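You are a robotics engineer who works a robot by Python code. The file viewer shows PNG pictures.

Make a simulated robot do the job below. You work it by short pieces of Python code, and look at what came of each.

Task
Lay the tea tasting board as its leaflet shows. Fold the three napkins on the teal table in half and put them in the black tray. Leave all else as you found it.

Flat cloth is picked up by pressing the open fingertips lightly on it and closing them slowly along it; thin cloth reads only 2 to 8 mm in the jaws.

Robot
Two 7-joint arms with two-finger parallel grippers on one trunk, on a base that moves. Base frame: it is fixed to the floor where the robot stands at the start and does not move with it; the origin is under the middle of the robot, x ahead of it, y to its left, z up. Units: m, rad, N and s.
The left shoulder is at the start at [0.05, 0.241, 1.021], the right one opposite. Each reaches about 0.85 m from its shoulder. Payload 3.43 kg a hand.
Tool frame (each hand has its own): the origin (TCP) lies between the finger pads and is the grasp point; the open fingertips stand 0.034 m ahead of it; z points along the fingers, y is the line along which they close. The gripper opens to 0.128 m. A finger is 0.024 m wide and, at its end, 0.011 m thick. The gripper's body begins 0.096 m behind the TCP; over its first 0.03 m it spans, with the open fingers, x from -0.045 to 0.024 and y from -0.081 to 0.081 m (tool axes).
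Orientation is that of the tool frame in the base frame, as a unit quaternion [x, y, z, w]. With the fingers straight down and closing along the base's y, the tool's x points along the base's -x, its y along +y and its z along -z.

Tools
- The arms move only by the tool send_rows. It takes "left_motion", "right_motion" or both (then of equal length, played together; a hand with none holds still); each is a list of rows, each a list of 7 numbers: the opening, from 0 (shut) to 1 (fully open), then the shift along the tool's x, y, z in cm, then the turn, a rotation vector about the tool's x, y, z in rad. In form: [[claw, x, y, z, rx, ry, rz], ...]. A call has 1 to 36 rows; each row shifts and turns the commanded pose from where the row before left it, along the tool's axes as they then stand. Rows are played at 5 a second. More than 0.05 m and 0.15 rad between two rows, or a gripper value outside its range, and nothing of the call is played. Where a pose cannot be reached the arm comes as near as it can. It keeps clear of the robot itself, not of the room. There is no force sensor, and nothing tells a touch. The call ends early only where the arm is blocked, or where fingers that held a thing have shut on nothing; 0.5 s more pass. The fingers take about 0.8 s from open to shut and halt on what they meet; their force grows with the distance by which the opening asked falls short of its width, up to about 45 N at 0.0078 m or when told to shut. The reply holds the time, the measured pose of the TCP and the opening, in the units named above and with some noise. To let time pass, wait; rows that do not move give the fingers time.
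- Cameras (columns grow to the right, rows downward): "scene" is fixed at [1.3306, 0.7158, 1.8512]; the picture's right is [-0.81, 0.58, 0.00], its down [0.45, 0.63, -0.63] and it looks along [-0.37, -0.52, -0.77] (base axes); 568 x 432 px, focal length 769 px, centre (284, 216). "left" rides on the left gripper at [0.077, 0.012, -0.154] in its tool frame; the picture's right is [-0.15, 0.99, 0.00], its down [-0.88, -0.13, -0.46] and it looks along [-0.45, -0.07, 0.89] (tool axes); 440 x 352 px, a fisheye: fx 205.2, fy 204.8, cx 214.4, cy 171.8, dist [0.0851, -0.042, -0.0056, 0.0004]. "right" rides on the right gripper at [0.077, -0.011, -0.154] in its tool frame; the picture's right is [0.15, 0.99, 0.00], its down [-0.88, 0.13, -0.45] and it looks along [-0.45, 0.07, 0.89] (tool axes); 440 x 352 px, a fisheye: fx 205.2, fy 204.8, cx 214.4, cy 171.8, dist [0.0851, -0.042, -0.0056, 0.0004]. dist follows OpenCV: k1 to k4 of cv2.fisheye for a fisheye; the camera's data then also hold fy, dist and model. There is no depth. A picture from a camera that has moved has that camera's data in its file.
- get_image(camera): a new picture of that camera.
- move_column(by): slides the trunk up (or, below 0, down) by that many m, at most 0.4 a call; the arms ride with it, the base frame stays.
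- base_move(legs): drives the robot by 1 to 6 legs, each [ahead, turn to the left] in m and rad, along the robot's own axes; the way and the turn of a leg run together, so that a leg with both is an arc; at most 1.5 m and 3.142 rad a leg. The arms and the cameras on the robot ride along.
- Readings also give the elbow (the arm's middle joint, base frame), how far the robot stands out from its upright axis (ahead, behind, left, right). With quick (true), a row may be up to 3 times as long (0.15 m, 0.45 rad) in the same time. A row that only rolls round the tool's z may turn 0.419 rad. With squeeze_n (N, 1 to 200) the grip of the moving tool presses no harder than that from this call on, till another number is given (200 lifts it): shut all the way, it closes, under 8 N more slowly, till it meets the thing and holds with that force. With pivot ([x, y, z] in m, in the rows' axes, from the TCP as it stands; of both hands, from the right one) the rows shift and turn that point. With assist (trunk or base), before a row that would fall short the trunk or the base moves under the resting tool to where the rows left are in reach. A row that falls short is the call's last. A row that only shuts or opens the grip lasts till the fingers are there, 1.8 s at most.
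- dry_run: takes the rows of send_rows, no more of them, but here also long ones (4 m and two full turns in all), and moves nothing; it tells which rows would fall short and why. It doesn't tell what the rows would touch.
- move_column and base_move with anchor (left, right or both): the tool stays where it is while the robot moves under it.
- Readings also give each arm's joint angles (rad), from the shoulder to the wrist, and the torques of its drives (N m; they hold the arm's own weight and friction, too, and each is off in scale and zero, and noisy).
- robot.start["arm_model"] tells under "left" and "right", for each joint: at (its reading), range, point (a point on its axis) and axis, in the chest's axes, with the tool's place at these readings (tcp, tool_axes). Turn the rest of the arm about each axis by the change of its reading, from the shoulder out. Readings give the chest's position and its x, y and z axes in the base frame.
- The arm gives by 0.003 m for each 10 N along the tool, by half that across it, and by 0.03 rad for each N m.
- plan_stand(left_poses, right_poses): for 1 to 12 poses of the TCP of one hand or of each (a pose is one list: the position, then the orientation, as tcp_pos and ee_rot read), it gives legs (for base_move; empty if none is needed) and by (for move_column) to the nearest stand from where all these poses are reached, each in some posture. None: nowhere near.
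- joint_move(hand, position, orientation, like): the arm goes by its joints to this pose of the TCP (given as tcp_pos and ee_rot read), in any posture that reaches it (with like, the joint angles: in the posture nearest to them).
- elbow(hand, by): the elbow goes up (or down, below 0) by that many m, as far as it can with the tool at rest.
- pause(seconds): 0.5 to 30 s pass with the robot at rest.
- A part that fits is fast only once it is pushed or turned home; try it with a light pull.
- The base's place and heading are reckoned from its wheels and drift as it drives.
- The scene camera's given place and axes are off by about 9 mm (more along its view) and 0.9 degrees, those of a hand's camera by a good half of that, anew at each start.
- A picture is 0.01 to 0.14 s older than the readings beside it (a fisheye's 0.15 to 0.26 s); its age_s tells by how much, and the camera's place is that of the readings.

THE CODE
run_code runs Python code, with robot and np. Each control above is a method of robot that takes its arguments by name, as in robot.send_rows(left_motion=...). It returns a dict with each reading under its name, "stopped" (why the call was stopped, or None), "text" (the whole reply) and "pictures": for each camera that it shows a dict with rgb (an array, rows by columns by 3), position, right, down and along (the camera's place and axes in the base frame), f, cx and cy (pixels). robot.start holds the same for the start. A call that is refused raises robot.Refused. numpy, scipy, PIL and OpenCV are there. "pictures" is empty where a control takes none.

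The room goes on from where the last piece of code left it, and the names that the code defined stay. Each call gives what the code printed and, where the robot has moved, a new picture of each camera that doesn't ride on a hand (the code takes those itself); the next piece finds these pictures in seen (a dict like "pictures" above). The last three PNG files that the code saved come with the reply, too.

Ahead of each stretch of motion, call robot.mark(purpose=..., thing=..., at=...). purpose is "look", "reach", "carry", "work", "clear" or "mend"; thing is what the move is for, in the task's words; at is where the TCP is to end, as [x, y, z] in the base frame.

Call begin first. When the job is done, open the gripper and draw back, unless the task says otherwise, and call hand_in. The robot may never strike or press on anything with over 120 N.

Request:
begin()

```text
The code runs in /workdir/runs/start0.
t: 0.0
left_tcp_pos: [0.393, 0.1982, 1.0078]
left_ee_rot: [0.002, 1.0, 0.002, 0.0]
left_grip_width: 0.128
left_joint angles: [2.405, 0.74, -1.908, 1.796, 2.204, -1.695, 0.986]
left_joint torques: [8.58, -2.86, 5.77, -4.27, 0.1, 0.1, 0.0]
left_elbow: [0.217, 0.436, 1.196]
right_tcp_pos: [0.416, -0.2156, 0.941]
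right_ee_rot: [0.0, 1.0, 0.0, 0.0]
right_grip_width: 0.128
right_joint angles: [2.086, 0.836, -1.712, 1.852, -1.173, 1.71, -2.124]
right_joint torques: [15.42, -0.51, 5.06, -3.52, 0.09, -0.08, 0.17]
right_elbow: [0.245, -0.458, 1.128]
trunk travel left (down, up): [-0.192, 0.209]
robot x, y, heading: [0.0034, -0.0014, 0.002]
stands out: [0.46, 0.28, 0.51, 0.52]
chest position: [-0.0, 0.0, 1.021]
chest axes: [[1.0, 0.0, 0.0], [0.0, 1.0, 0.0], [0.0, 0.0, 1.0]]
at 0 s; pictures: scene
```

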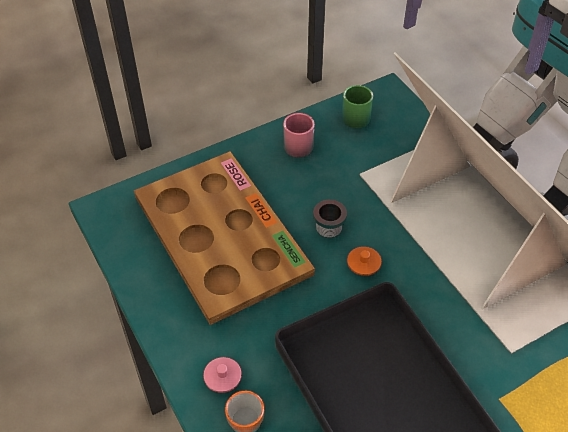

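```python
import numpy as np, cv2
from PIL import Image
print(robot.start.keys())
print(robot.start['arm_model'])
def save(p,name,scale=2):
    im=Image.fromarray(p['rgb'].astype(np.uint8))
    im=im.resize((im.width*scale,im.height*scale),Image.LANCZOS); im.save(name)
pics={}
for c in ['scene','left','right']:
    r=robot.get_image(camera=c)
    p=r['pictures'][c]; pics[c]=p
    print({k:v for k,v in p.items() if k!='rgb'})
    save(p,c+'.png',2 if c!='scene' else 2)
```

```text
dict_keys(['stopped', 'text', 't', 'left_tcp_pos', 'left_ee_rot', 'left_grip_width', 'left_joint angles', 'left_joint torques', 'left_elbow', 'right_tcp_pos', 'right_ee_rot', 'right_grip_width', 'right_joint angles', 'right_joint torques', 'right_elbow', 'trunk travel left (down, up)', 'robot x, y, heading', 'stands out', 'chest position', 'chest axes', 'pictures', 'arm_model'])
{'left': {'at': [2.40559, 0.74054, -1.90747, 1.79647, 2.20453, -1.69559, 0.98629], 'range': [[-1.15192, 2.96706], [-0.40143, 2.56563], [-2.56563, 2.56563], [0.03491, 2.51327], [-2.86234, 2.86234], [-2.00713, 2.00713], [-3.00197, 3.00197]], 'point': [[0.05, 0.1767, 0.0], [0.05, 0.2411, 0.0], [0.0961, 0.3039, 0.0509], [0.217, 0.4364, 0.1746], [0.282, 0.3667, 0.198], [0.3931, 0.1974, 0.2228], [0.393, 0.1976, 0.1678]], 'axis': [[0.0, -1.0, 0.0], [-0.7412, 0.0, 0.6713], [-0.4955, -0.6747, -0.547], [0.5499, 0.2438, -0.7988], [-0.5445, 0.8299, -0.1215], [-0.836, -0.5487, -0.0017], [0.0002, -0.0034, 1.0]], 'slides': [False, False, False, False, False, False, False], 'tcp': [0.393, 0.1982, -0.0132], 'tool_axes': [[-1.0, 0.0037, 0.0002], [0.0037, 1.0, 0.0034], [-0.0002, 0.0034, -1.0]]}, 'right': {'at': [2.08549, 0.83584, -1.71269, 1.85127, -1.17338, 1.71007, -2.12319], 'range': [[-1.15192, 2.96706], [-0.40143, 2.56563], [-2.56563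, 2.56563], [0.03491, 2.51327], [-2.86234, 2.86234], [-2.00713, 2.00713], [-3.00197, 3.00197]], 'point': [[0.05, -0.1768, 0.0], [0.05, -0.2412, 0.0], [0.1043, -0.3101, 0.0307], [0.2451, -0.4578, 0.1071], [0.3101, -0.3875, 0.128], [0.4161, -0.2155, 0.1561], [0.4161, -0.2155, 0.1011]], 'axis': [[0.0, -1.0, 0.0], [0.4922, 0.0, -0.8705], [0.5837, -0.7418, 0.3301], [-0.396, 0.0948, 0.9133], [0.5196, 0.8433, 0.1377], [-0.8514, 0.5245, 0.0002], [-0.0008, -0.0008, -1.0]], 'slides': [False, False, False, False, False, False, False], 'tcp': [0.416, -0.2156, -0.0799], 'tool_axes': [[-1.0, -0.0003, 0.0008], [-0.0003, 1.0, -0.0008], [-0.0008, -0.0008, -1.0]]}}
{'position': array([1.3306, 0.7158, 1.8512]), 'right': array([-0.8141,  0.5807,  0.    ]), 'down': array([ 0.4487,  0.6291, -0.6348]), 'along': array([-0.3686, -0.5168, -0.7727]), 'f': 768.9, 'cx': 284.0, 'cy': 216.0, 'age_s': 0.086}
{'position': array([0.3159, 0.2094, 1.1612]), 'right': array([0.1497, 0.9888, 0.0035]), 'down': array([ 0.8798, -0.1348,  0.4557]), 'along': array([ 0.4511, -0.0651, -0.8901]), 'f': 205.2, 'cx': 214.4, 'cy': 171.8, 'fy': 204.8, 'dist': array([ 0.0851, -0.042 , -0.0056,  0.0004]), 'model': 'fisheye', 'age_s': 0.238}
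{'position': array([ 0.339 , -0.2276,  1.0949]), 'right': array([-1.472e-01,  9.891e-01, -8.000e-04]), 'down': array([0.8805, 0.1314, 0.4554]), 'along': array([ 0.4506,  0.0663, -0.8902]), 'f': 205.2, 'cx': 214.4, 'cy': 171.8, 'fy': 204.8, 'dist': array([ 0.0851, -0.042 , -0.0056,  0.0004]), 'model': 'fisheye', 'age_s': 0.21}
at 0 s; pictures: scene.png, left.png, right.png
```

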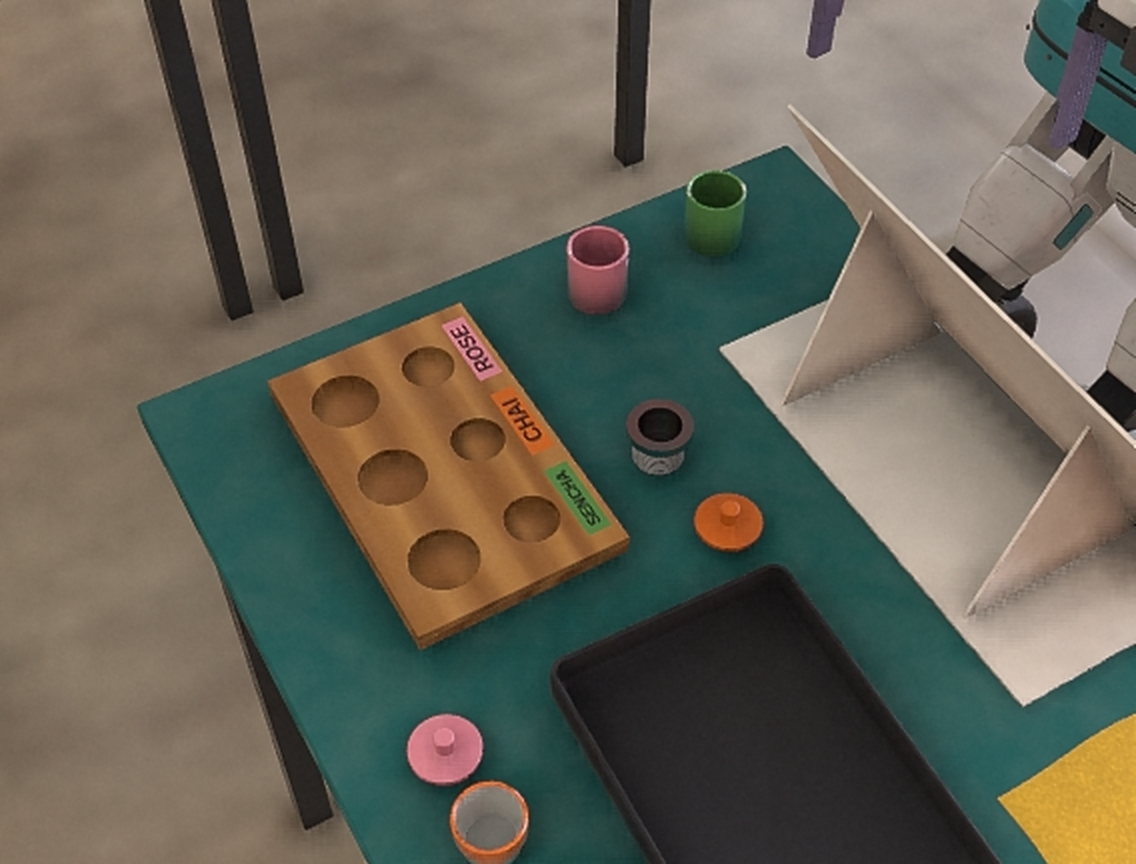

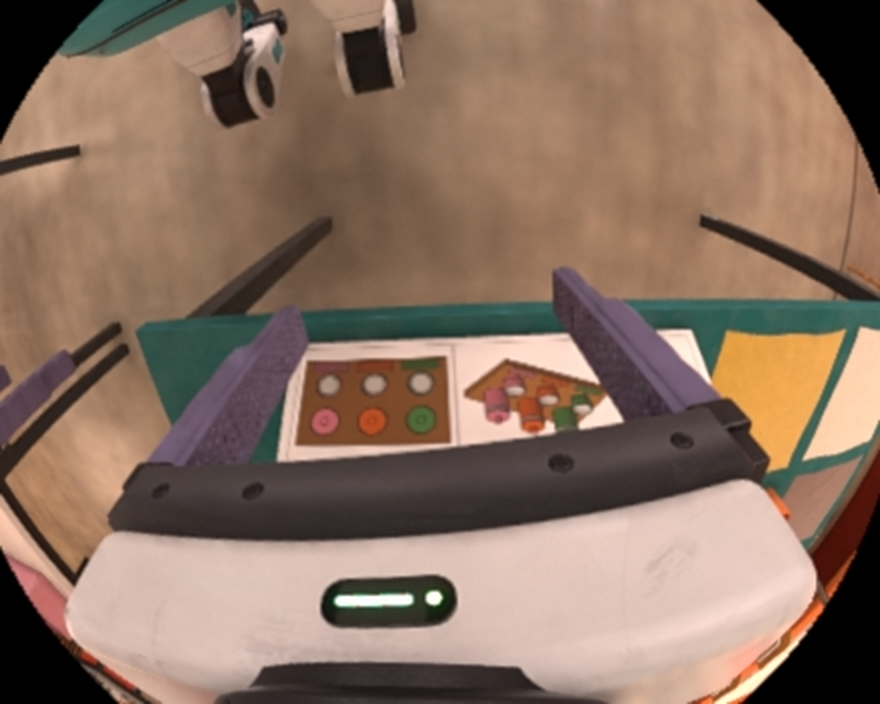

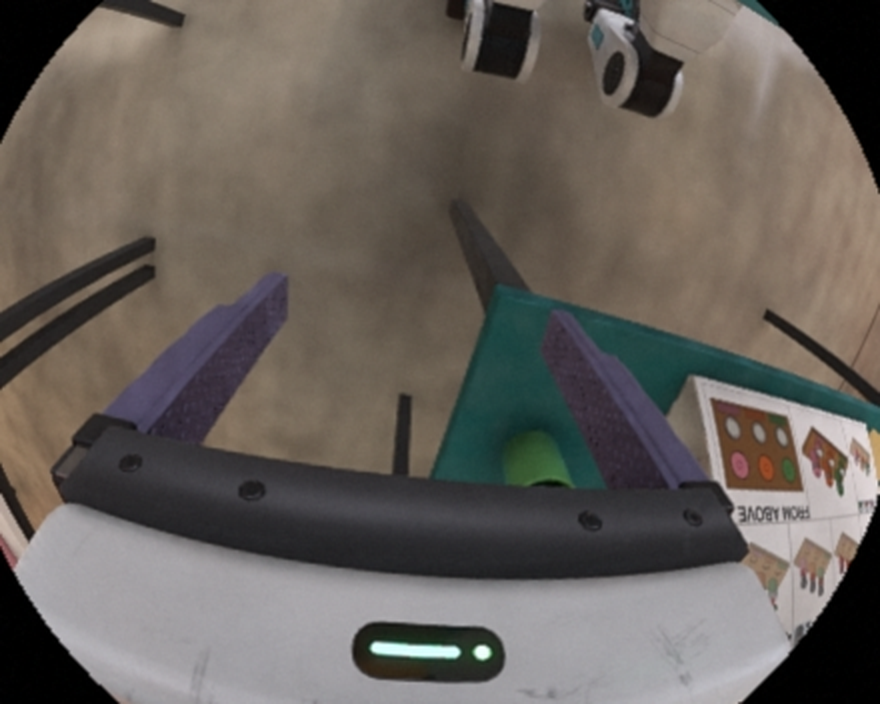

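```python
from scipy.spatial.transform import Rotation as Rot
def camR(p): return np.stack([p['right'],p['down'],p['along']],1)
def ray(p,u,v):
    if p.get('model')=='fisheye':
        K=np.array([[p['f'],0,p['cx']],[0,p['fy'],p['cy']],[0,0,1]])
        x=(u-p['cx'])/p['f']; y=(v-p['cy'])/p['fy']
        rd=np.hypot(x,y); th=rd; k=p['dist']
        for i in range(20):
            f=th*(1+k[0]*th**2+k[1]*th**4+k[2]*th**6+k[3]*th**8)-rd
            df=1+3*k[0]*th**2+5*k[1]*th**4+7*k[2]*th**6+9*k[3]*th**8
            th-=f/df
        d=np.array([np.sin(th)*x/max(rd,1e-9),np.sin(th)*y/max(rd,1e-9),np.cos(th)])
    else:
        d=np.array([(u-p['cx'])/p['f'],(v-p['cy'])/p['f'],1.])
    d=camR(p)@d
    return np.array(p['position'],float),d/np.linalg.norm(d)
def proj(p,X):
    X=np.asarray(X,float); c=(X-p['position'])@camR(p)
    if p.get('model')=='fisheye':
        r=np.hypot(c[...,0],c[...,1]); th=np.arctan2(r,c[...,2]); k=p['dist']
        td=th*(1+k[0]*th**2+k[1]*th**4+k[2]*th**6+k[3]*th**8)
        td=np.where(th>1.5,10,td)
        return np.stack([p['cx']+p['f']*td*c[...,0]/np.maximum(r,1e-9),p['cy']+p['fy']*td*c[...,1]/np.maximum(r,1e-9)],-1)
    return np.stack([p['cx']+p['f']*c[...,0]/c[...,2],p['cy']+p['f']*c[...,1]/c[...,2]],-1)
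def onz(p,u,v,z):
    o,d=ray(p,u,v); return o+d*(z-o[2])/d[2]
def tri(obs):
    A=np.zeros((3,3));b=np.zeros(3);rs=[]
    for p,u,v in obs:
        o,d=ray(p,u,v);M=np.eye(3)-np.outer(d,d);A+=M;b+=M@o;rs.append((o,M))
    X=np.linalg.solve(A,b)
    return X,[np.linalg.norm(M@(X-o)) for o,M in rs]
def ortho(p,z,x0,x1,y0,y1,res=0.001,grid=0.05,name=None):
    # top view: up=+x, left=+y
    xs=np.arange(x1,x0,-res); ys=np.arange(y1,y0,-res)
    X,Y=np.meshgrid(xs,ys,indexing='ij'); P=np.stack([X,Y,np.full_like(X,z)],-1)
    uv=proj(p,P).astype(np.float32)
    im=cv2.remap(p['rgb'].astype(np.uint8),uv[...,0],uv[...,1],cv2.INTER_CUBIC)
    im=np.ascontiguousarray(im)
    if grid:
        for x in np.arange(np.ceil(x0/grid)*grid,x1,grid):
            r=int(round((x1-x)/res)); cv2.line(im,(0,r),(12,r),(255,255,0),1); cv2.putText(im,'%.2f'%x,(14,r+4),0,0.4,(255,255,0),1)
            for y in np.arange(np.ceil(y0/grid)*grid,y1,grid):
                c=int(round((y1-y)/res)); cv2.drawMarker(im,(c,r),(255,255,0),cv2.MARKER_CROSS,5,1)
        for y in np.arange(np.ceil(y0/grid)*grid,y1,grid):
            c=int(round((y1-y)/res)); cv2.putText(im,'%.2f'%y,(c-15,12),0,0.4,(255,255,0),1)
    if name: Image.fromarray(im).save(name)
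    return im
def view(p,target,fov=60,size=900,up=(0,0,1),name=None):
    a=np.array(target,float)-p['position']; a/=np.linalg.norm(a)
    r=np.cross(a,up); r/=np.linalg.norm(r); d=np.cross(a,r)
    f=size/2/np.tan(np.radians(fov/2))
    U,V=np.meshgrid(np.arange(size)-size/2,np.arange(size)-size/2)
    P=p['position']+a+U[...,None]/f*r+V[...,None]/f*d
    uv=proj(p,P).astype(np.float32)
    im=cv2.remap(p['rgb'].astype(np.uint8),uv[...,0],uv[...,1],cv2.INTER_CUBIC)
    if name: Image.fromarray(im).save(name)
    return dict(rgb=im,position=p['position'],right=r,down=d,along=a,f=f,cx=size/2,cy=size/2)
S,L,R=pics['scene'],pics['left'],pics['right']
print(tri([(S,788/2,146/2),(R,499/2,286/2),(L,139/2,325/2)]))
print(tri([(S,788/2,146/2),(R,499/2,286/2)]))
print(tri([(S,790/2,104/2),(R,790/2,660/2)]))
```

```text
(array([ 0.42918889, -0.1551923 ,  0.79757666]), [np.float64(0.01314164544837687), np.float64(0.0052885226178186005), np.float64(0.01514910155224232)])
(array([ 0.42737088, -0.16123484,  0.81005081]), [np.float64(0.0014901849982623349), np.float64(0.0014901849982623175)])
(array([0.57594205, 0.02310776, 1.05546112]), [np.float64(0.031281287905305336), np.float64(0.031281287905305384)])
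at 0 s; pictures: none, as the robot has not moved
```

```python
ortho(S,0.8,0.3,1.3,-0.4,0.8,res=0.0012,grid=0.1,name='a.png')
ortho(L,0.8,0.2,1.2,-0.4,1.2,res=0.0015,grid=0.1,name='b.png')
view(R,[0.52,0.1,0.9],fov=70,name='c.png');
```

```text
at 0 s; pictures: a.png, b.png, c.png
```

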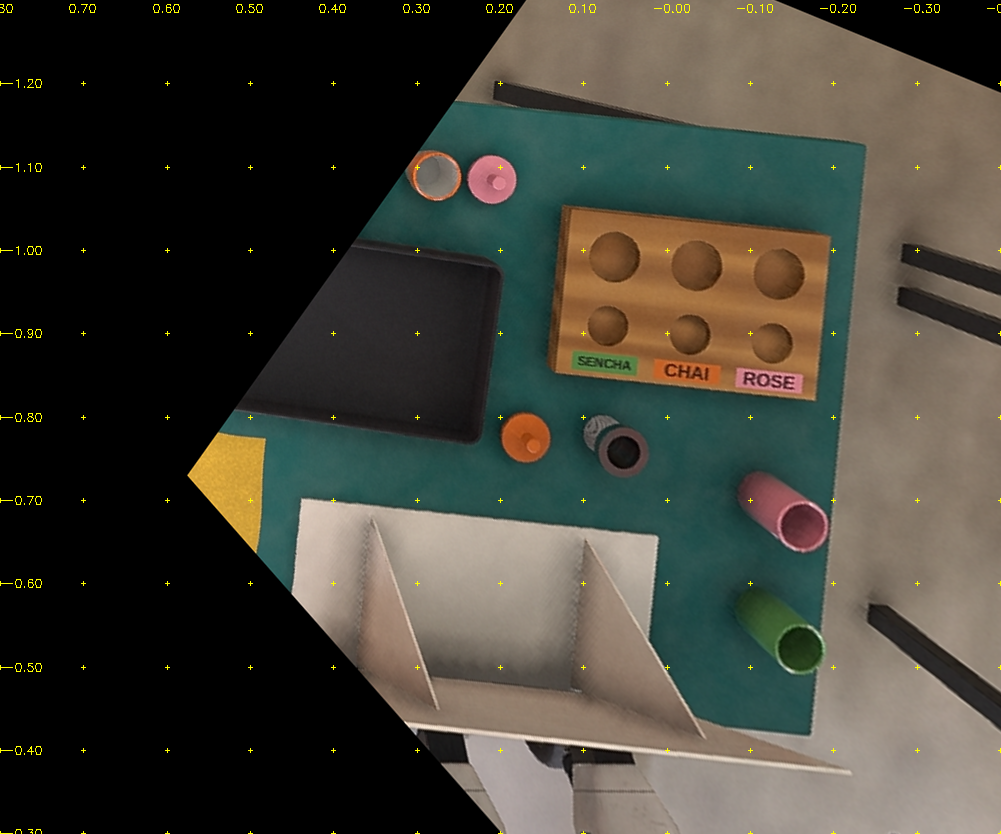

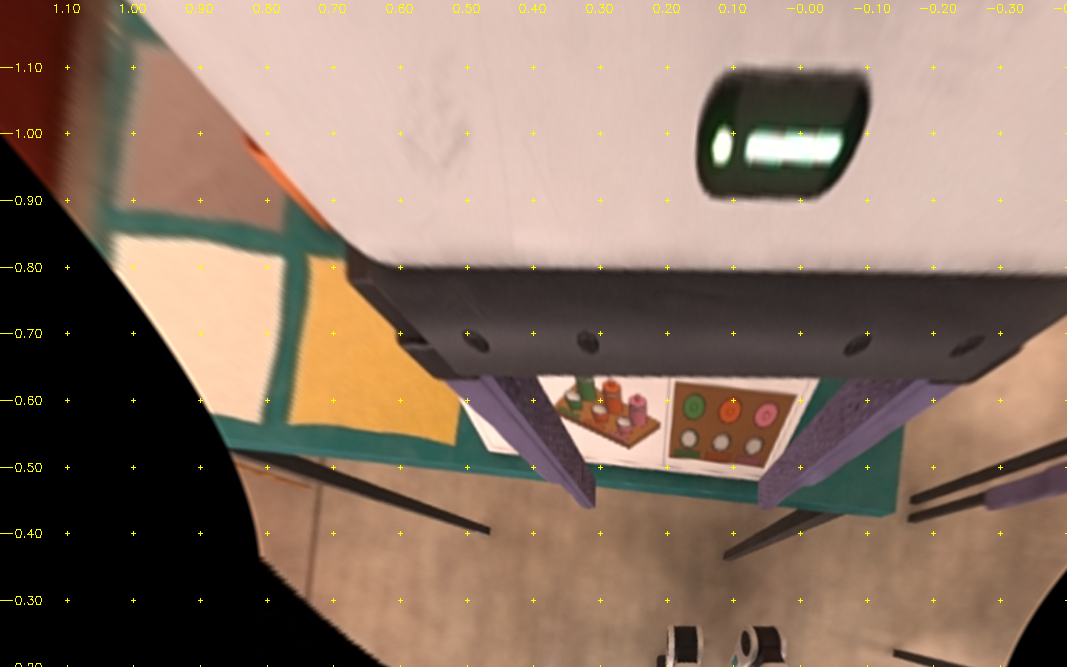

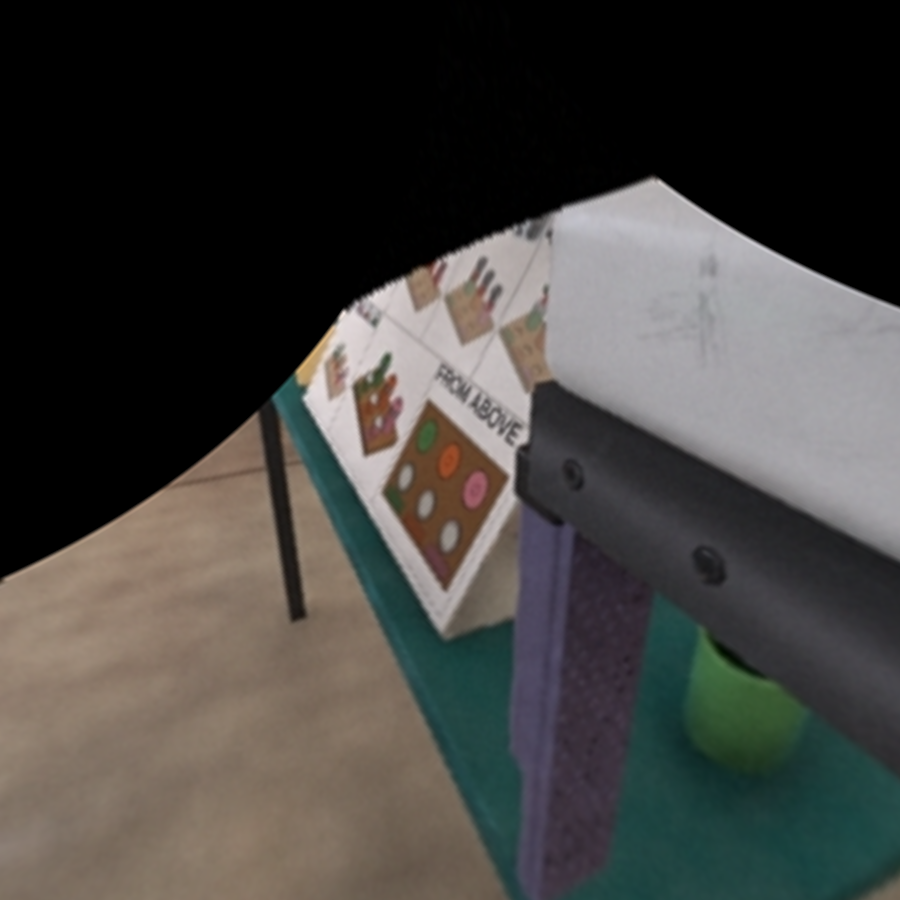

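```python
from scipy.spatial.transform import Slerp
st=dict(robot.start)
def upd(r):
    for k,v in r.items():
        if k not in('pictures',): st[k]=v
    return r
def pose(h): return np.array(st[h+'_tcp_pos'],float),Rot.from_quat(st[h+'_ee_rot'])
grip={'left':1.0,'right':1.0}
R0=Rot.from_quat([0,1,0,0])
def ori(yaw=0,pitch=0,roll=0):
    # yaw about base z (deg); pitch: fingers swing forward from straight down; roll about tool z
    return Rot.from_euler('z',yaw,degrees=True)*Rot.from_euler('y',-pitch,degrees=True)*R0*Rot.from_euler('z',roll,degrees=True)
def samples(h,wps,start=None):
    # wps: list of dict(p,R,g,v(m/row),w(rad/row),n)
    p,Rr=pose(h) if start is None else start
    g=grip[h]; out=[]
    for w in wps:
        p2=np.array(w.get('p',p),float); R2=w.get('R',Rr); g2=w.get('g',g)
        rv=(Rr.inv()*R2).as_rotvec()
        n=max(1,int(np.ceil(max(np.linalg.norm(p2-p)/w.get('v',0.04),np.linalg.norm(rv)/w.get('w',0.13)))),w.get('n',1))
        for i in range(1,n+1):
            s=i/n; out.append((p+(p2-p)*s,Rr*Rot.from_rotvec(rv*s),g+(g2-g)*s))
        p,Rr,g=p2,R2,g2
    return out
def torows(h,sm,start=None):
    p,Rr=pose(h) if start is None else start; rows=[]
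    for q,Q,g in sm:
        d=Rr.inv().apply(q-p)*100; rv=(Rr.inv()*Q).as_rotvec()
        rows.append([float(np.clip(g,0,1))]+[float(x) for x in d]+[float(x) for x in rv]); p,Rr=q,Q
    return rows
def show(r=None):
    for h in('left','right'):
        p,Rr=pose(h); print(h,np.round(p,4),'z',np.round(Rr.apply([0,0,1]),3),'y',np.round(Rr.apply([0,1,0]),3),'w',st[h+'_grip_width'],'q',st[h+'_joint angles'],'elb',st[h+'_elbow'])
    print('t',st['t'],'stopped',st['stopped'],'base',st['robot x, y, heading'],'chest',st['chest position'],'out',st['stands out'])
def go(left=None,right=None,dry=False,**kw):
    sm={}
    if left is not None: sm['left']=left if isinstance(left[0],tuple) else samples('left',left)
    if right is not None: sm['right']=right if isinstance(right[0],tuple) else samples('right',right)
    n=max(len(s) for s in sm.values())
    for h in sm: sm[h]=sm[h]+[sm[h][-1]]*(n-len(sm[h]))
    rows={h:torows(h,sm[h]) for h in sm}
    if dry:
        if n>36:
            idx=np.unique(np.round(np.linspace(0,n-1,36)).astype(int))
            rows={h:torows(h,[sm[h][i] for i in idx]) for h in sm}
        r=robot.dry_run(**{h+'_motion':rows[h] for h in rows}); print(n,'rows:',r['text']); return r
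    for i in range(0,n,36):
        r=upd(robot.send_rows(**{h+'_motion':rows[h][i:i+36] for h in rows},**kw))
        for h in rows: grip[h]=rows[h][i:i+36][-1][0]
        if r['stopped']: print('STOPPED',r['stopped']); break
    for h in sm:
        p,Rr=pose(h); print(h,'err mm',np.round((p-sm[h][-1][0])*1000,1),'deg',round(np.degrees((Rr.inv()*sm[h][-1][1]).magnitude()),2),'w',st[h+'_grip_width'])
    return r
allpics=[]
def snap(c):
    r=robot.get_image(camera=c); p=r['pictures'][c]; allpics.append((c,p)); return p
def save180(p,name,scale=2):
    im=Image.fromarray(p['rgb'].astype(np.uint8)[::-1,::-1]); im.resize((im.width*scale,im.height*scale),Image.LANCZOS).save(name)
go(left=[dict(p=[0.485,0.245,1.035],R=ori(-5,50))],dry=True)
```

```text
7 rows: every row is in reach
at 0 s; pictures: scene
```

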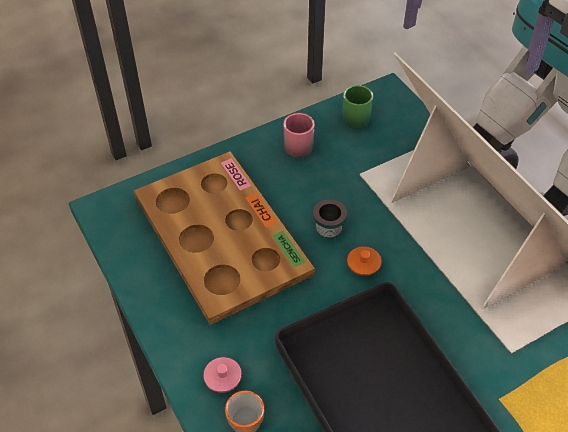

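```python
robot.mark(purpose='look',thing='leaflet',at=[0.485,0.245,1.035])
go(left=[dict(p=[0.485,0.245,1.035],R=ori(-5,50))]); show()
L1=snap('left'); save180(L1,'a.png',2)
view(L1,[0.56,0.235,0.935],fov=85,size=1200,name='b.png');
```

```text
left err mm [0.1 0.3 0.2] deg 0.34 w 0.128
left [0.4851 0.2453 1.0352] z [ 0.763 -0.07  -0.643] y [ 0.087  0.996 -0.006] w 0.128 q [2.463, 1.127, -1.927, 2.229, 1.398, -1.237, 1.065] elb [0.15, 0.513, 1.133]
right [ 0.416  -0.2157  0.9411] z [ 0.  0. -1.] y [0. 1. 0.] w 0.128 q [2.086, 0.836, -1.712, 1.852, -1.173, 1.71, -2.124] elb [0.245, -0.458, 1.128]
t 1.9 stopped None base [0.0034, -0.0014, 0.002] chest [-0.0, 0.0, 1.0208] out [0.52, 0.28, 0.58, 0.52]
at 2 s; pictures: scene, a.png, b.png
```

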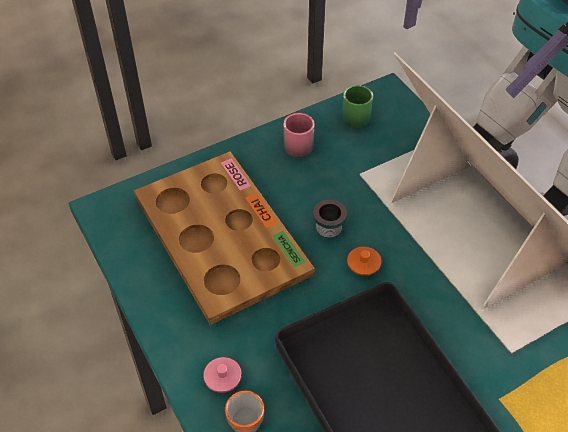

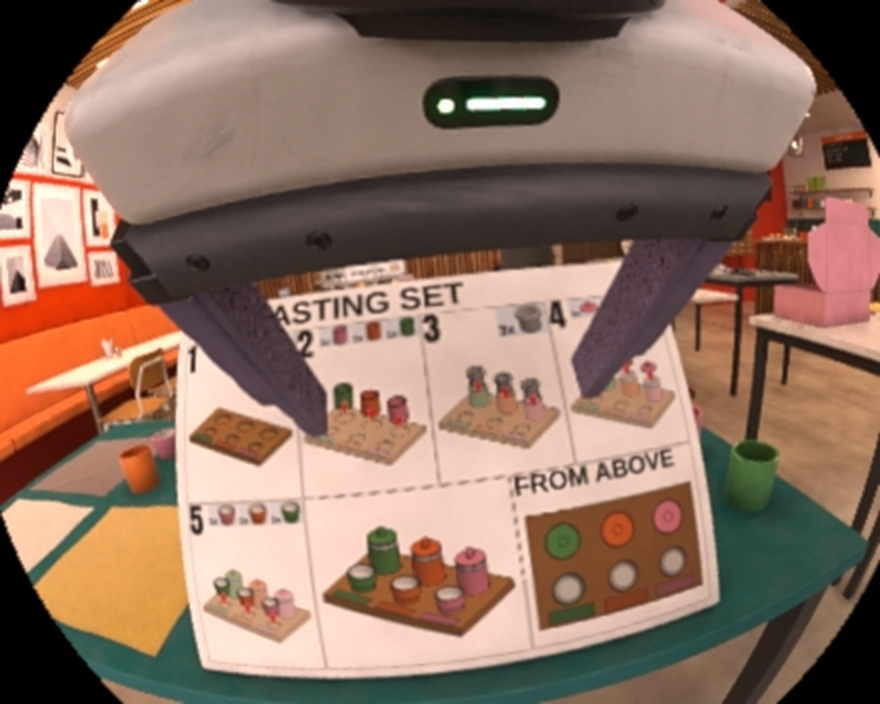

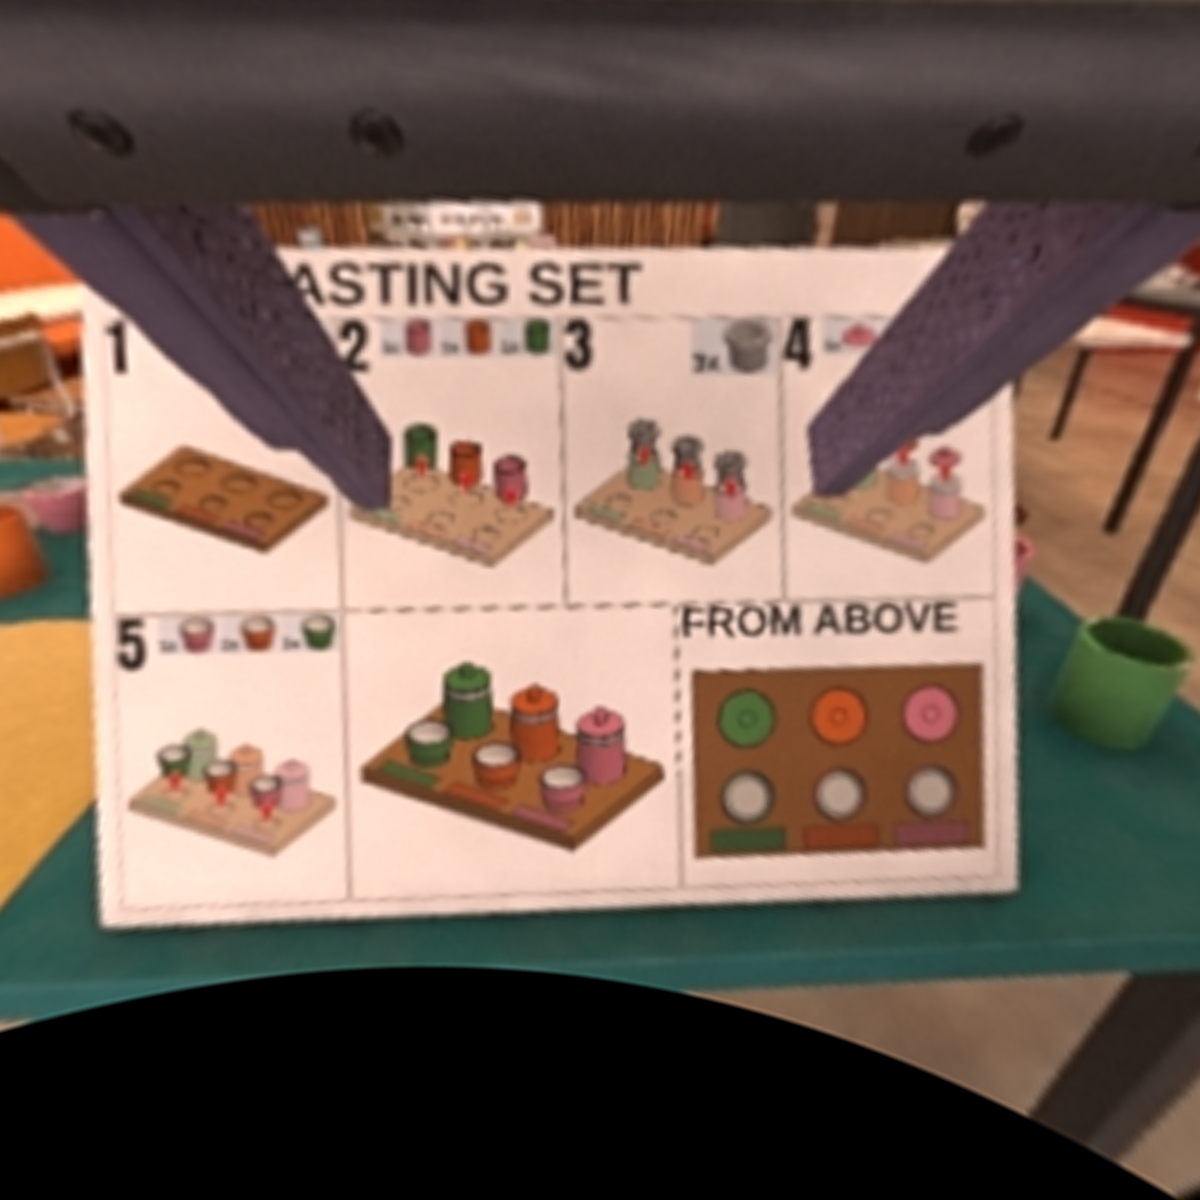

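```python
def snapavg(c,n=6):
    ps=[robot.get_image(camera=c)['pictures'][c] for i in range(n)]
    p=dict(ps[-1]); p['rgb']=np.mean([q['rgb'].astype(float) for q in ps],0).round().astype(np.uint8)
    for k in('position','right','down','along'): p[k]=np.mean([q[k] for q in ps],0)
    allpics.append((c,p)); return p
L1=snapavg('left',8)
v=view(L1,[0.56,0.235,0.935],fov=78,size=1400)
im=v['rgb'].astype(float); im=im+1.2*(im-cv2.GaussianBlur(im,(0,0),5)); Image.fromarray(np.clip(im,0,255).astype(np.uint8)[230:1150]).save('a.png')
for uv in [(117,157),(142,148),(315,82),(158,412)]: print(onz(S,*uv,0))
for uv in [(152/2,243/2),(152/2,270/2),(404/2,397/2),(455/2,202/2),(183/2,20/2),(768/2,313/2)]: print(onz(R,*uv,0))
ortho(R,0,-1,2,-2,1,res=0.003,grid=0.25,name='b.png');
ortho(L,0,-1,2,-1,2,res=0.003,grid=0.25,name='c.png');
```

```text
[ 0.75218665 -1.0515503   0.        ]
[ 0.66423724 -1.04012255  0.        ]
[-0.01045347 -0.97030228  0.        ]
[ 1.09127527 -0.17877415  0.        ]
[ 0.67647886 -1.03101483  0.        ]
[ 0.76475876 -1.04038179  0.        ]
[ 1.0969863  -0.19669661  0.        ]
[ 0.47068775 -0.13962279  0.        ]
[ 0.01536203 -0.95009622  0.        ]
[0.59417491 1.02838661 0.        ]
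at 2 s; pictures: a.png, b.png, c.png
```

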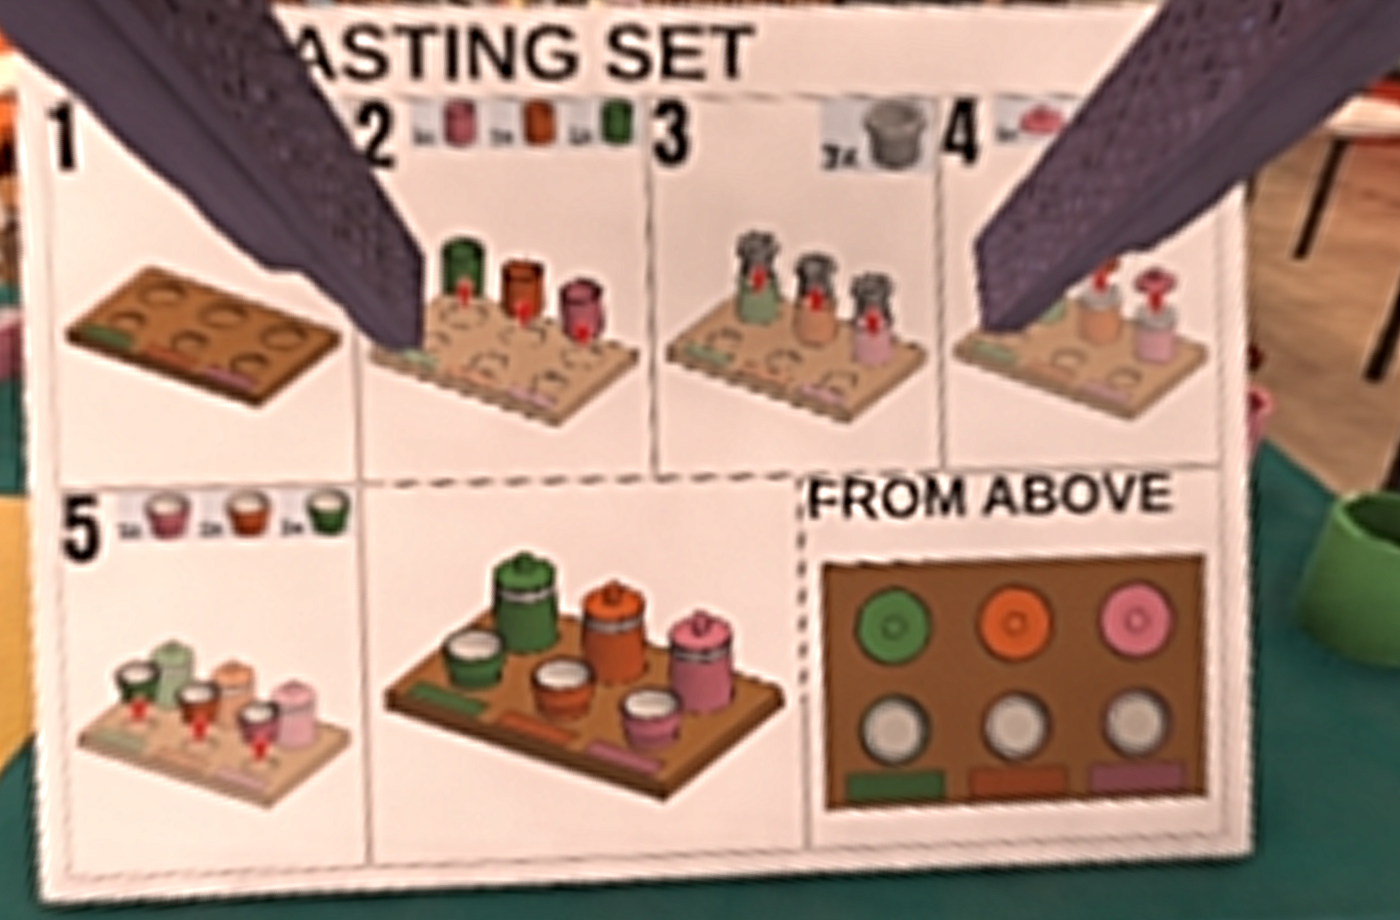

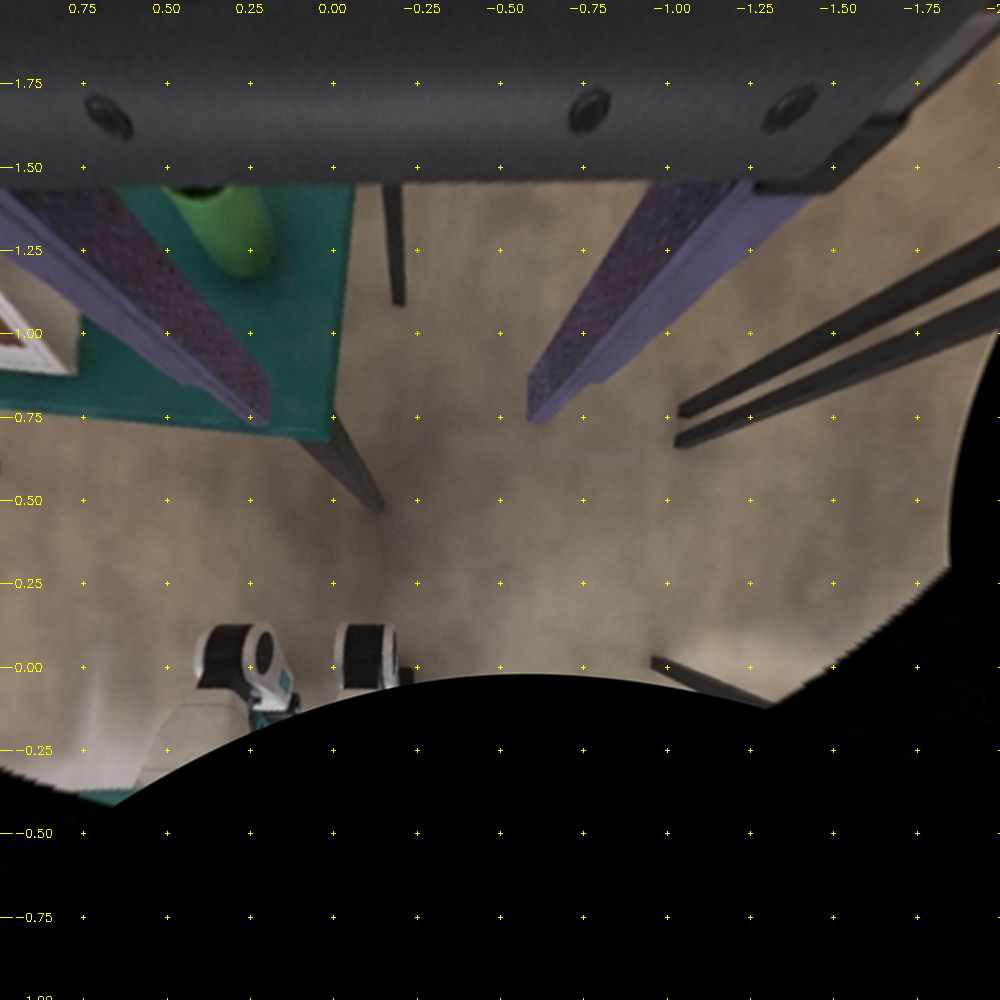

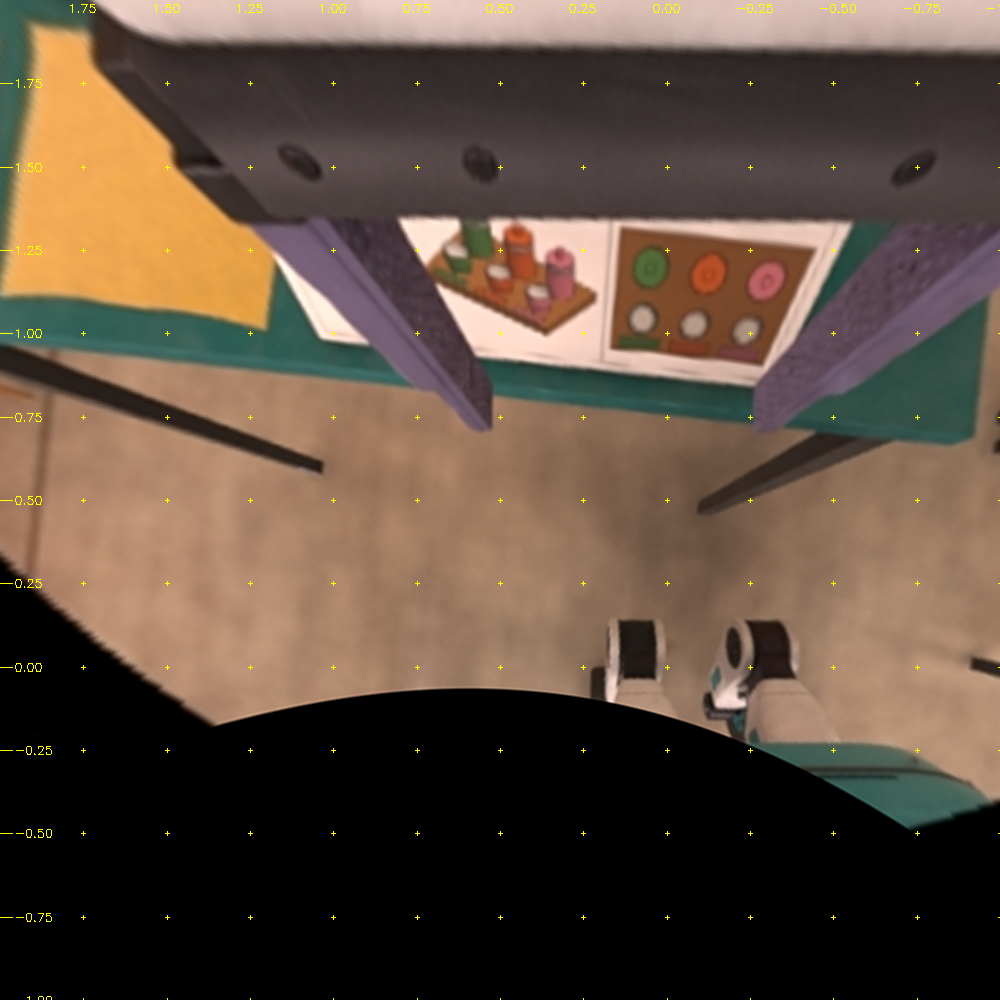

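```python
w=[dict(p=[0.60,0.50,1.32],R=ori(-5,40))]
r=go(left=w,dry=True)
if 'every row' in r['text']:
    robot.mark(purpose='look',thing='tea set parts and napkins',at=[0.60,0.50,1.32])
    go(left=w); show()
    L2=snapavg('left'); save180(L2,'a.png',3)
    ortho(L2,0.8,0.4,1.4,-0.35,1.25,res=0.0012,grid=0.1,name='b.png');
```

```text
10 rows: left hand would fall short: row 9, 10 (row 9: joint 4 at its end (1 is at the shoulder); short by 0.029 m and 0.017 rad; the last pose is in reach with the trunk moved by 0.2 m; with assist the robot looks for a place from which the rows are in reach)
at 2 s; pictures: scene
```

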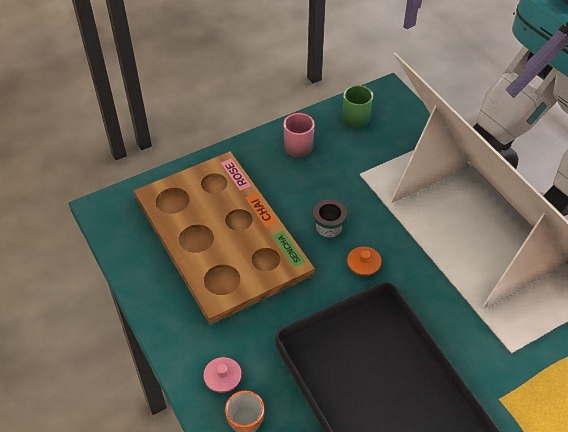

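```python
robot.mark(purpose='look',thing='tea set parts and napkins',at=[0.60,0.50,1.32])
upd(robot.move_column(by=0.16)); show()
w=[dict(p=[0.60,0.50,1.32],R=ori(-5,40))]
r=go(left=w,dry=True)
if 'every row' in r['text']:
    go(left=w); show()
    L2=snapavg('left'); save180(L2,'a.png',3)
    ortho(L2,0.8,0.4,1.4,-0.35,1.25,res=0.0012,grid=0.1,name='b.png');
```

```text
left [0.4849 0.2451 1.1939] z [ 0.761 -0.067 -0.645] y [ 0.084  0.996 -0.005] w 0.128 q [2.48, 1.124, -1.95, 2.229, 1.403, -1.23, 1.07] elb [0.148, 0.513, 1.295]
right [ 0.4162 -0.2155  1.1004] z [-0.002 -0.002 -1.   ] y [-0.     1.    -0.002] w 0.128 q [2.084, 0.834, -1.712, 1.85, -1.173, 1.71, -2.122] elb [0.245, -0.458, 1.287]
t 4.5 stopped None base [0.0034, -0.0014, 0.002] chest [0.0001, 0.0, 1.1803] out [0.52, 0.28, 0.58, 0.52]
8 rows: every row is in reach
left err mm [ 0.5 -1.2  1.3] deg 0.52 w 0.128
left [0.6005 0.4988 1.3213] z [ 0.639 -0.063 -0.767] y [ 0.096  0.995 -0.001] w 0.128 q [2.379, 0.852, -1.885, 0.768, 1.85, -1.473, -0.185] elb [0.205, 0.462, 1.334]
right [ 0.4164 -0.2155  1.1008] z [ 0.    -0.002 -1.   ] y [ 0.     1.    -0.002] w 0.128 q [2.086, 0.834, -1.712, 1.85, -1.175, 1.71, -2.122] elb [0.245, -0.458, 1.288]
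t 6.4 stopped None base [0.0034, -0.0014, 0.002] chest [0.0003, -0.0001, 1.1808] out [0.64, 0.28, 0.59, 0.52]
at 6 s; pictures: scene, a.png, b.png
```

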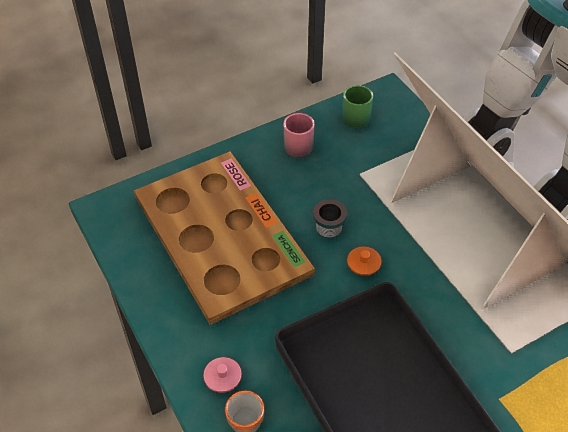

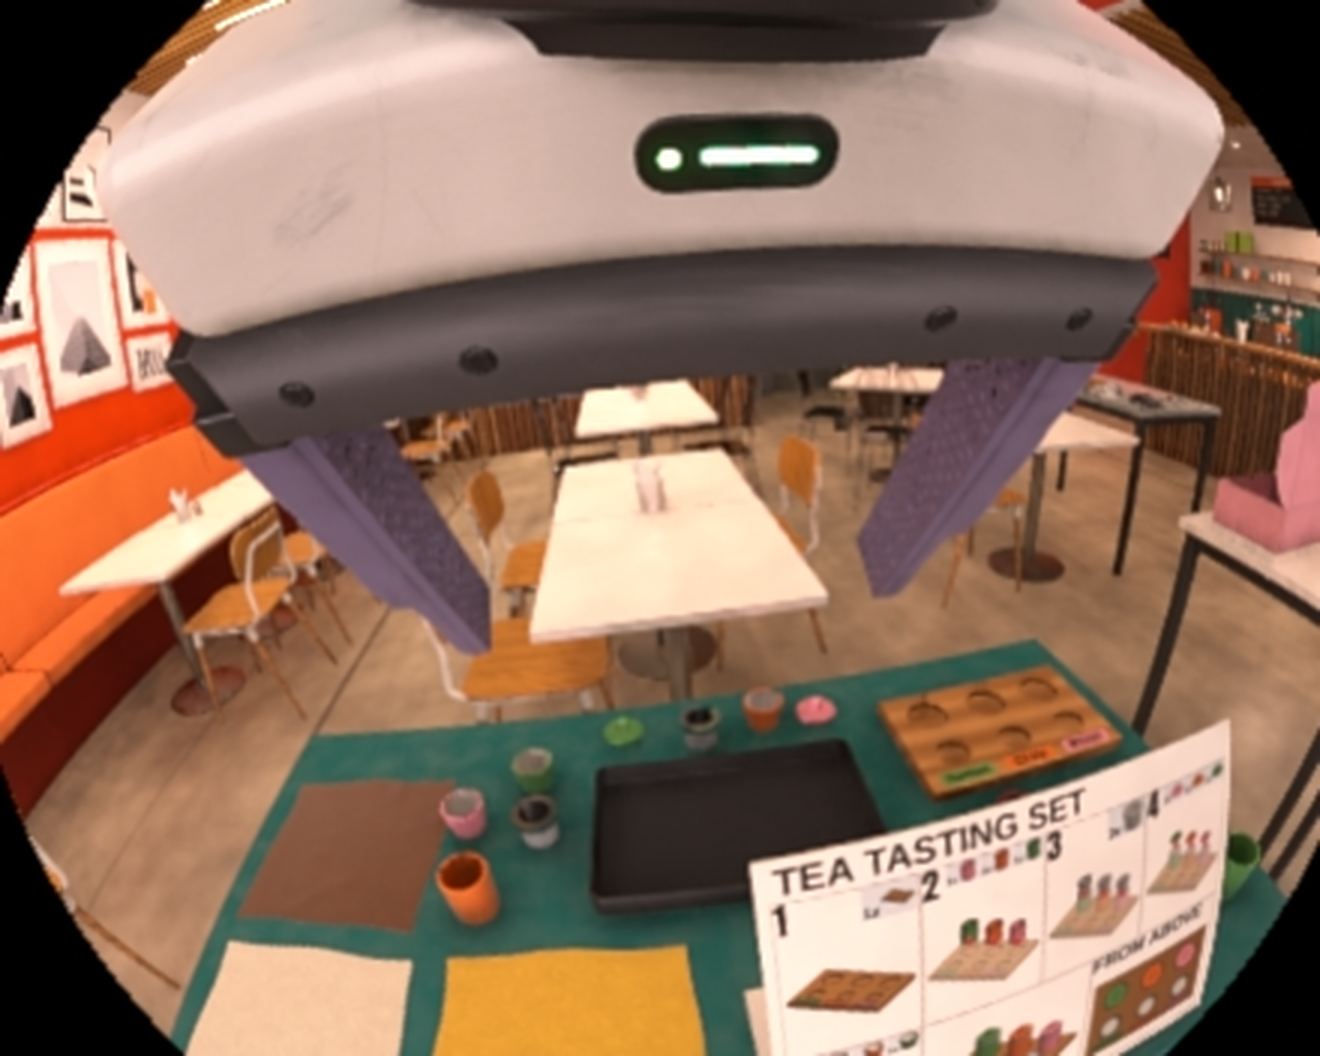

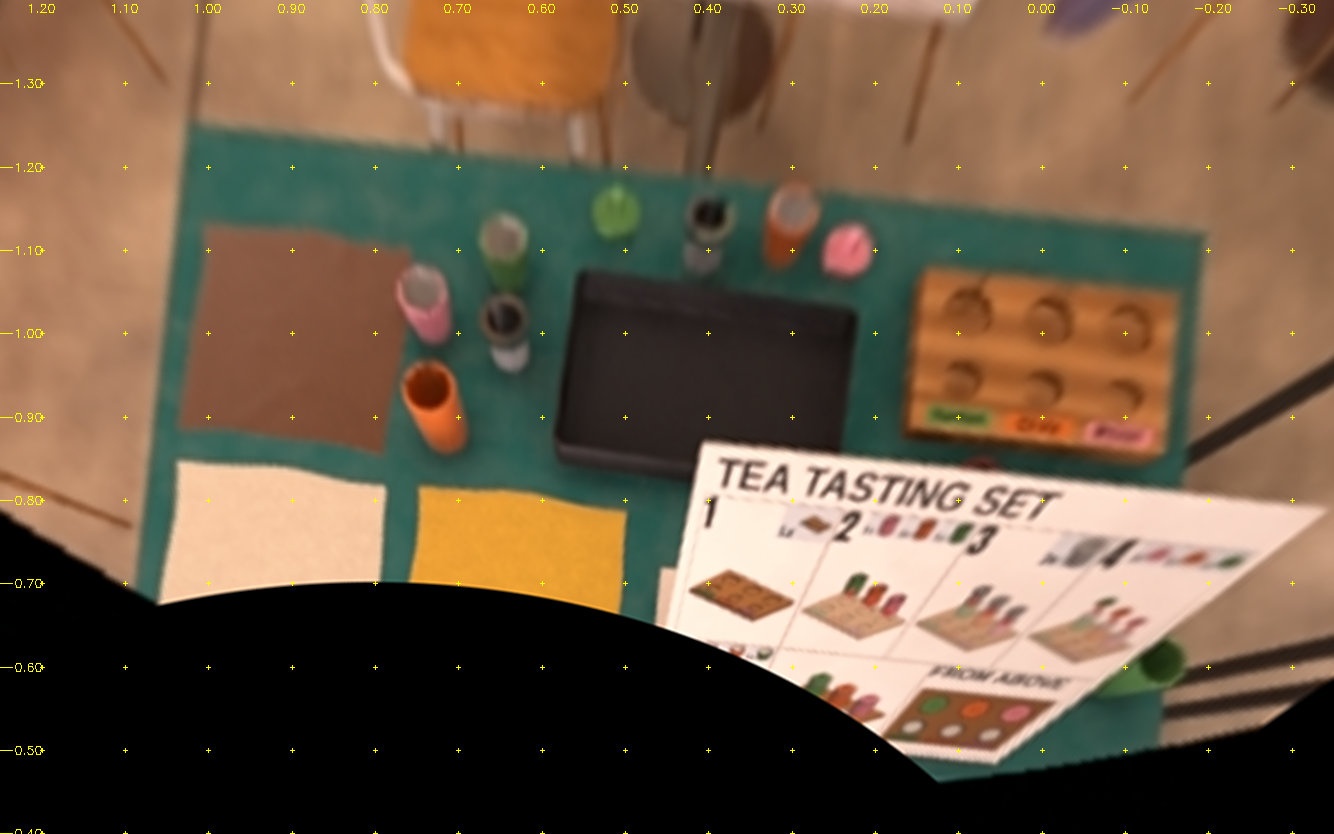

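```python
def f180(u,v,s): return 439-((u+0.5)/s-0.5),351-((v+0.5)/s-0.5)
for n,uv,z in [('wt L',(530,637),0.75),('wt R',(828,598),0.75),('wt far R',(720,450),0.75),('wt base',(665,650),0),('chair seat',(465,695),0.46),('chair seat2',(608,680),0.46),('chairback',(420,610),0.8),('chair r leg',(826,652),0),('leg2',(720,668),0),('left chair',(305,718),0),('left near chair',(180,988),0),('pink table corner',(1180,522),0.8),('pedestal',(1025,565),0),('leg',(1117,572),0),('ltable',(62,590),0.75)]:
    print(n,np.round(onz(L2,*f180(*uv,3),z),2))
ortho(L2,0,0,3.5,-2,2.5,res=0.004,grid=0.5,name='a.png');
ortho(L1,0,0,3.5,-2,2.5,res=0.004,grid=0.5,name='b.png');
print(robot.start['text'][:3000])
```

```text
wt L [1.55 0.66 0.75]
wt R [1.48 0.04 0.75]
wt far R [ 2.71 -0.07  0.75]
wt base [2.54 0.26 0.  ]
chair seat [1.8  0.89 0.46]
chair seat2 [1.76 0.51 0.46]
chairback [1.65 0.89 0.8 ]
chair r leg [ 2.3  -0.34  0.  ]
leg2 [2.34 0.08 0.  ]
left chair [2.47 1.77 0.  ]
left near chair [1.21 1.86 0.  ]
pink table corner [ 1.36 -0.96  0.8 ]
pedestal [ 2.59 -1.59  0.  ]
leg [ 2.32 -2.    0.  ]
ltable [2.44 2.7  0.75]
t: 0.0
left_tcp_pos: [0.393, 0.1982, 1.0078]
left_ee_rot: [0.002, 1.0, 0.002, 0.0]
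left_grip_width: 0.128
left_joint angles: [2.405, 0.74, -1.908, 1.796, 2.204, -1.695, 0.986]
left_joint torques: [8.58, -2.86, 5.77, -4.27, 0.1, 0.1, 0.0]
left_elbow: [0.217, 0.436, 1.196]
right_tcp_pos: [0.416, -0.2156, 0.941]
right_ee_rot: [0.0, 1.0, 0.0, 0.0]
right_grip_width: 0.128
right_joint angles: [2.086, 0.836, -1.712, 1.852, -1.173, 1.71, -2.124]
right_joint torques: [15.42, -0.51, 5.06, -3.52, 0.09, -0.08, 0.17]
right_elbow: [0.245, -0.458, 1.128]
trunk travel left (down, up): [-0.192, 0.209]
robot x, y, heading: [0.0034, -0.0014, 0.002]
stands out: [0.46, 0.28, 0.51, 0.52]
chest position: [-0.0, 0.0, 1.021]
chest axes: [[1.0, 0.0, 0.0], [0.0, 1.0, 0.0], [0.0, 0.0, 1.0]]
at 6 s; pictures: a.png, b.png
```

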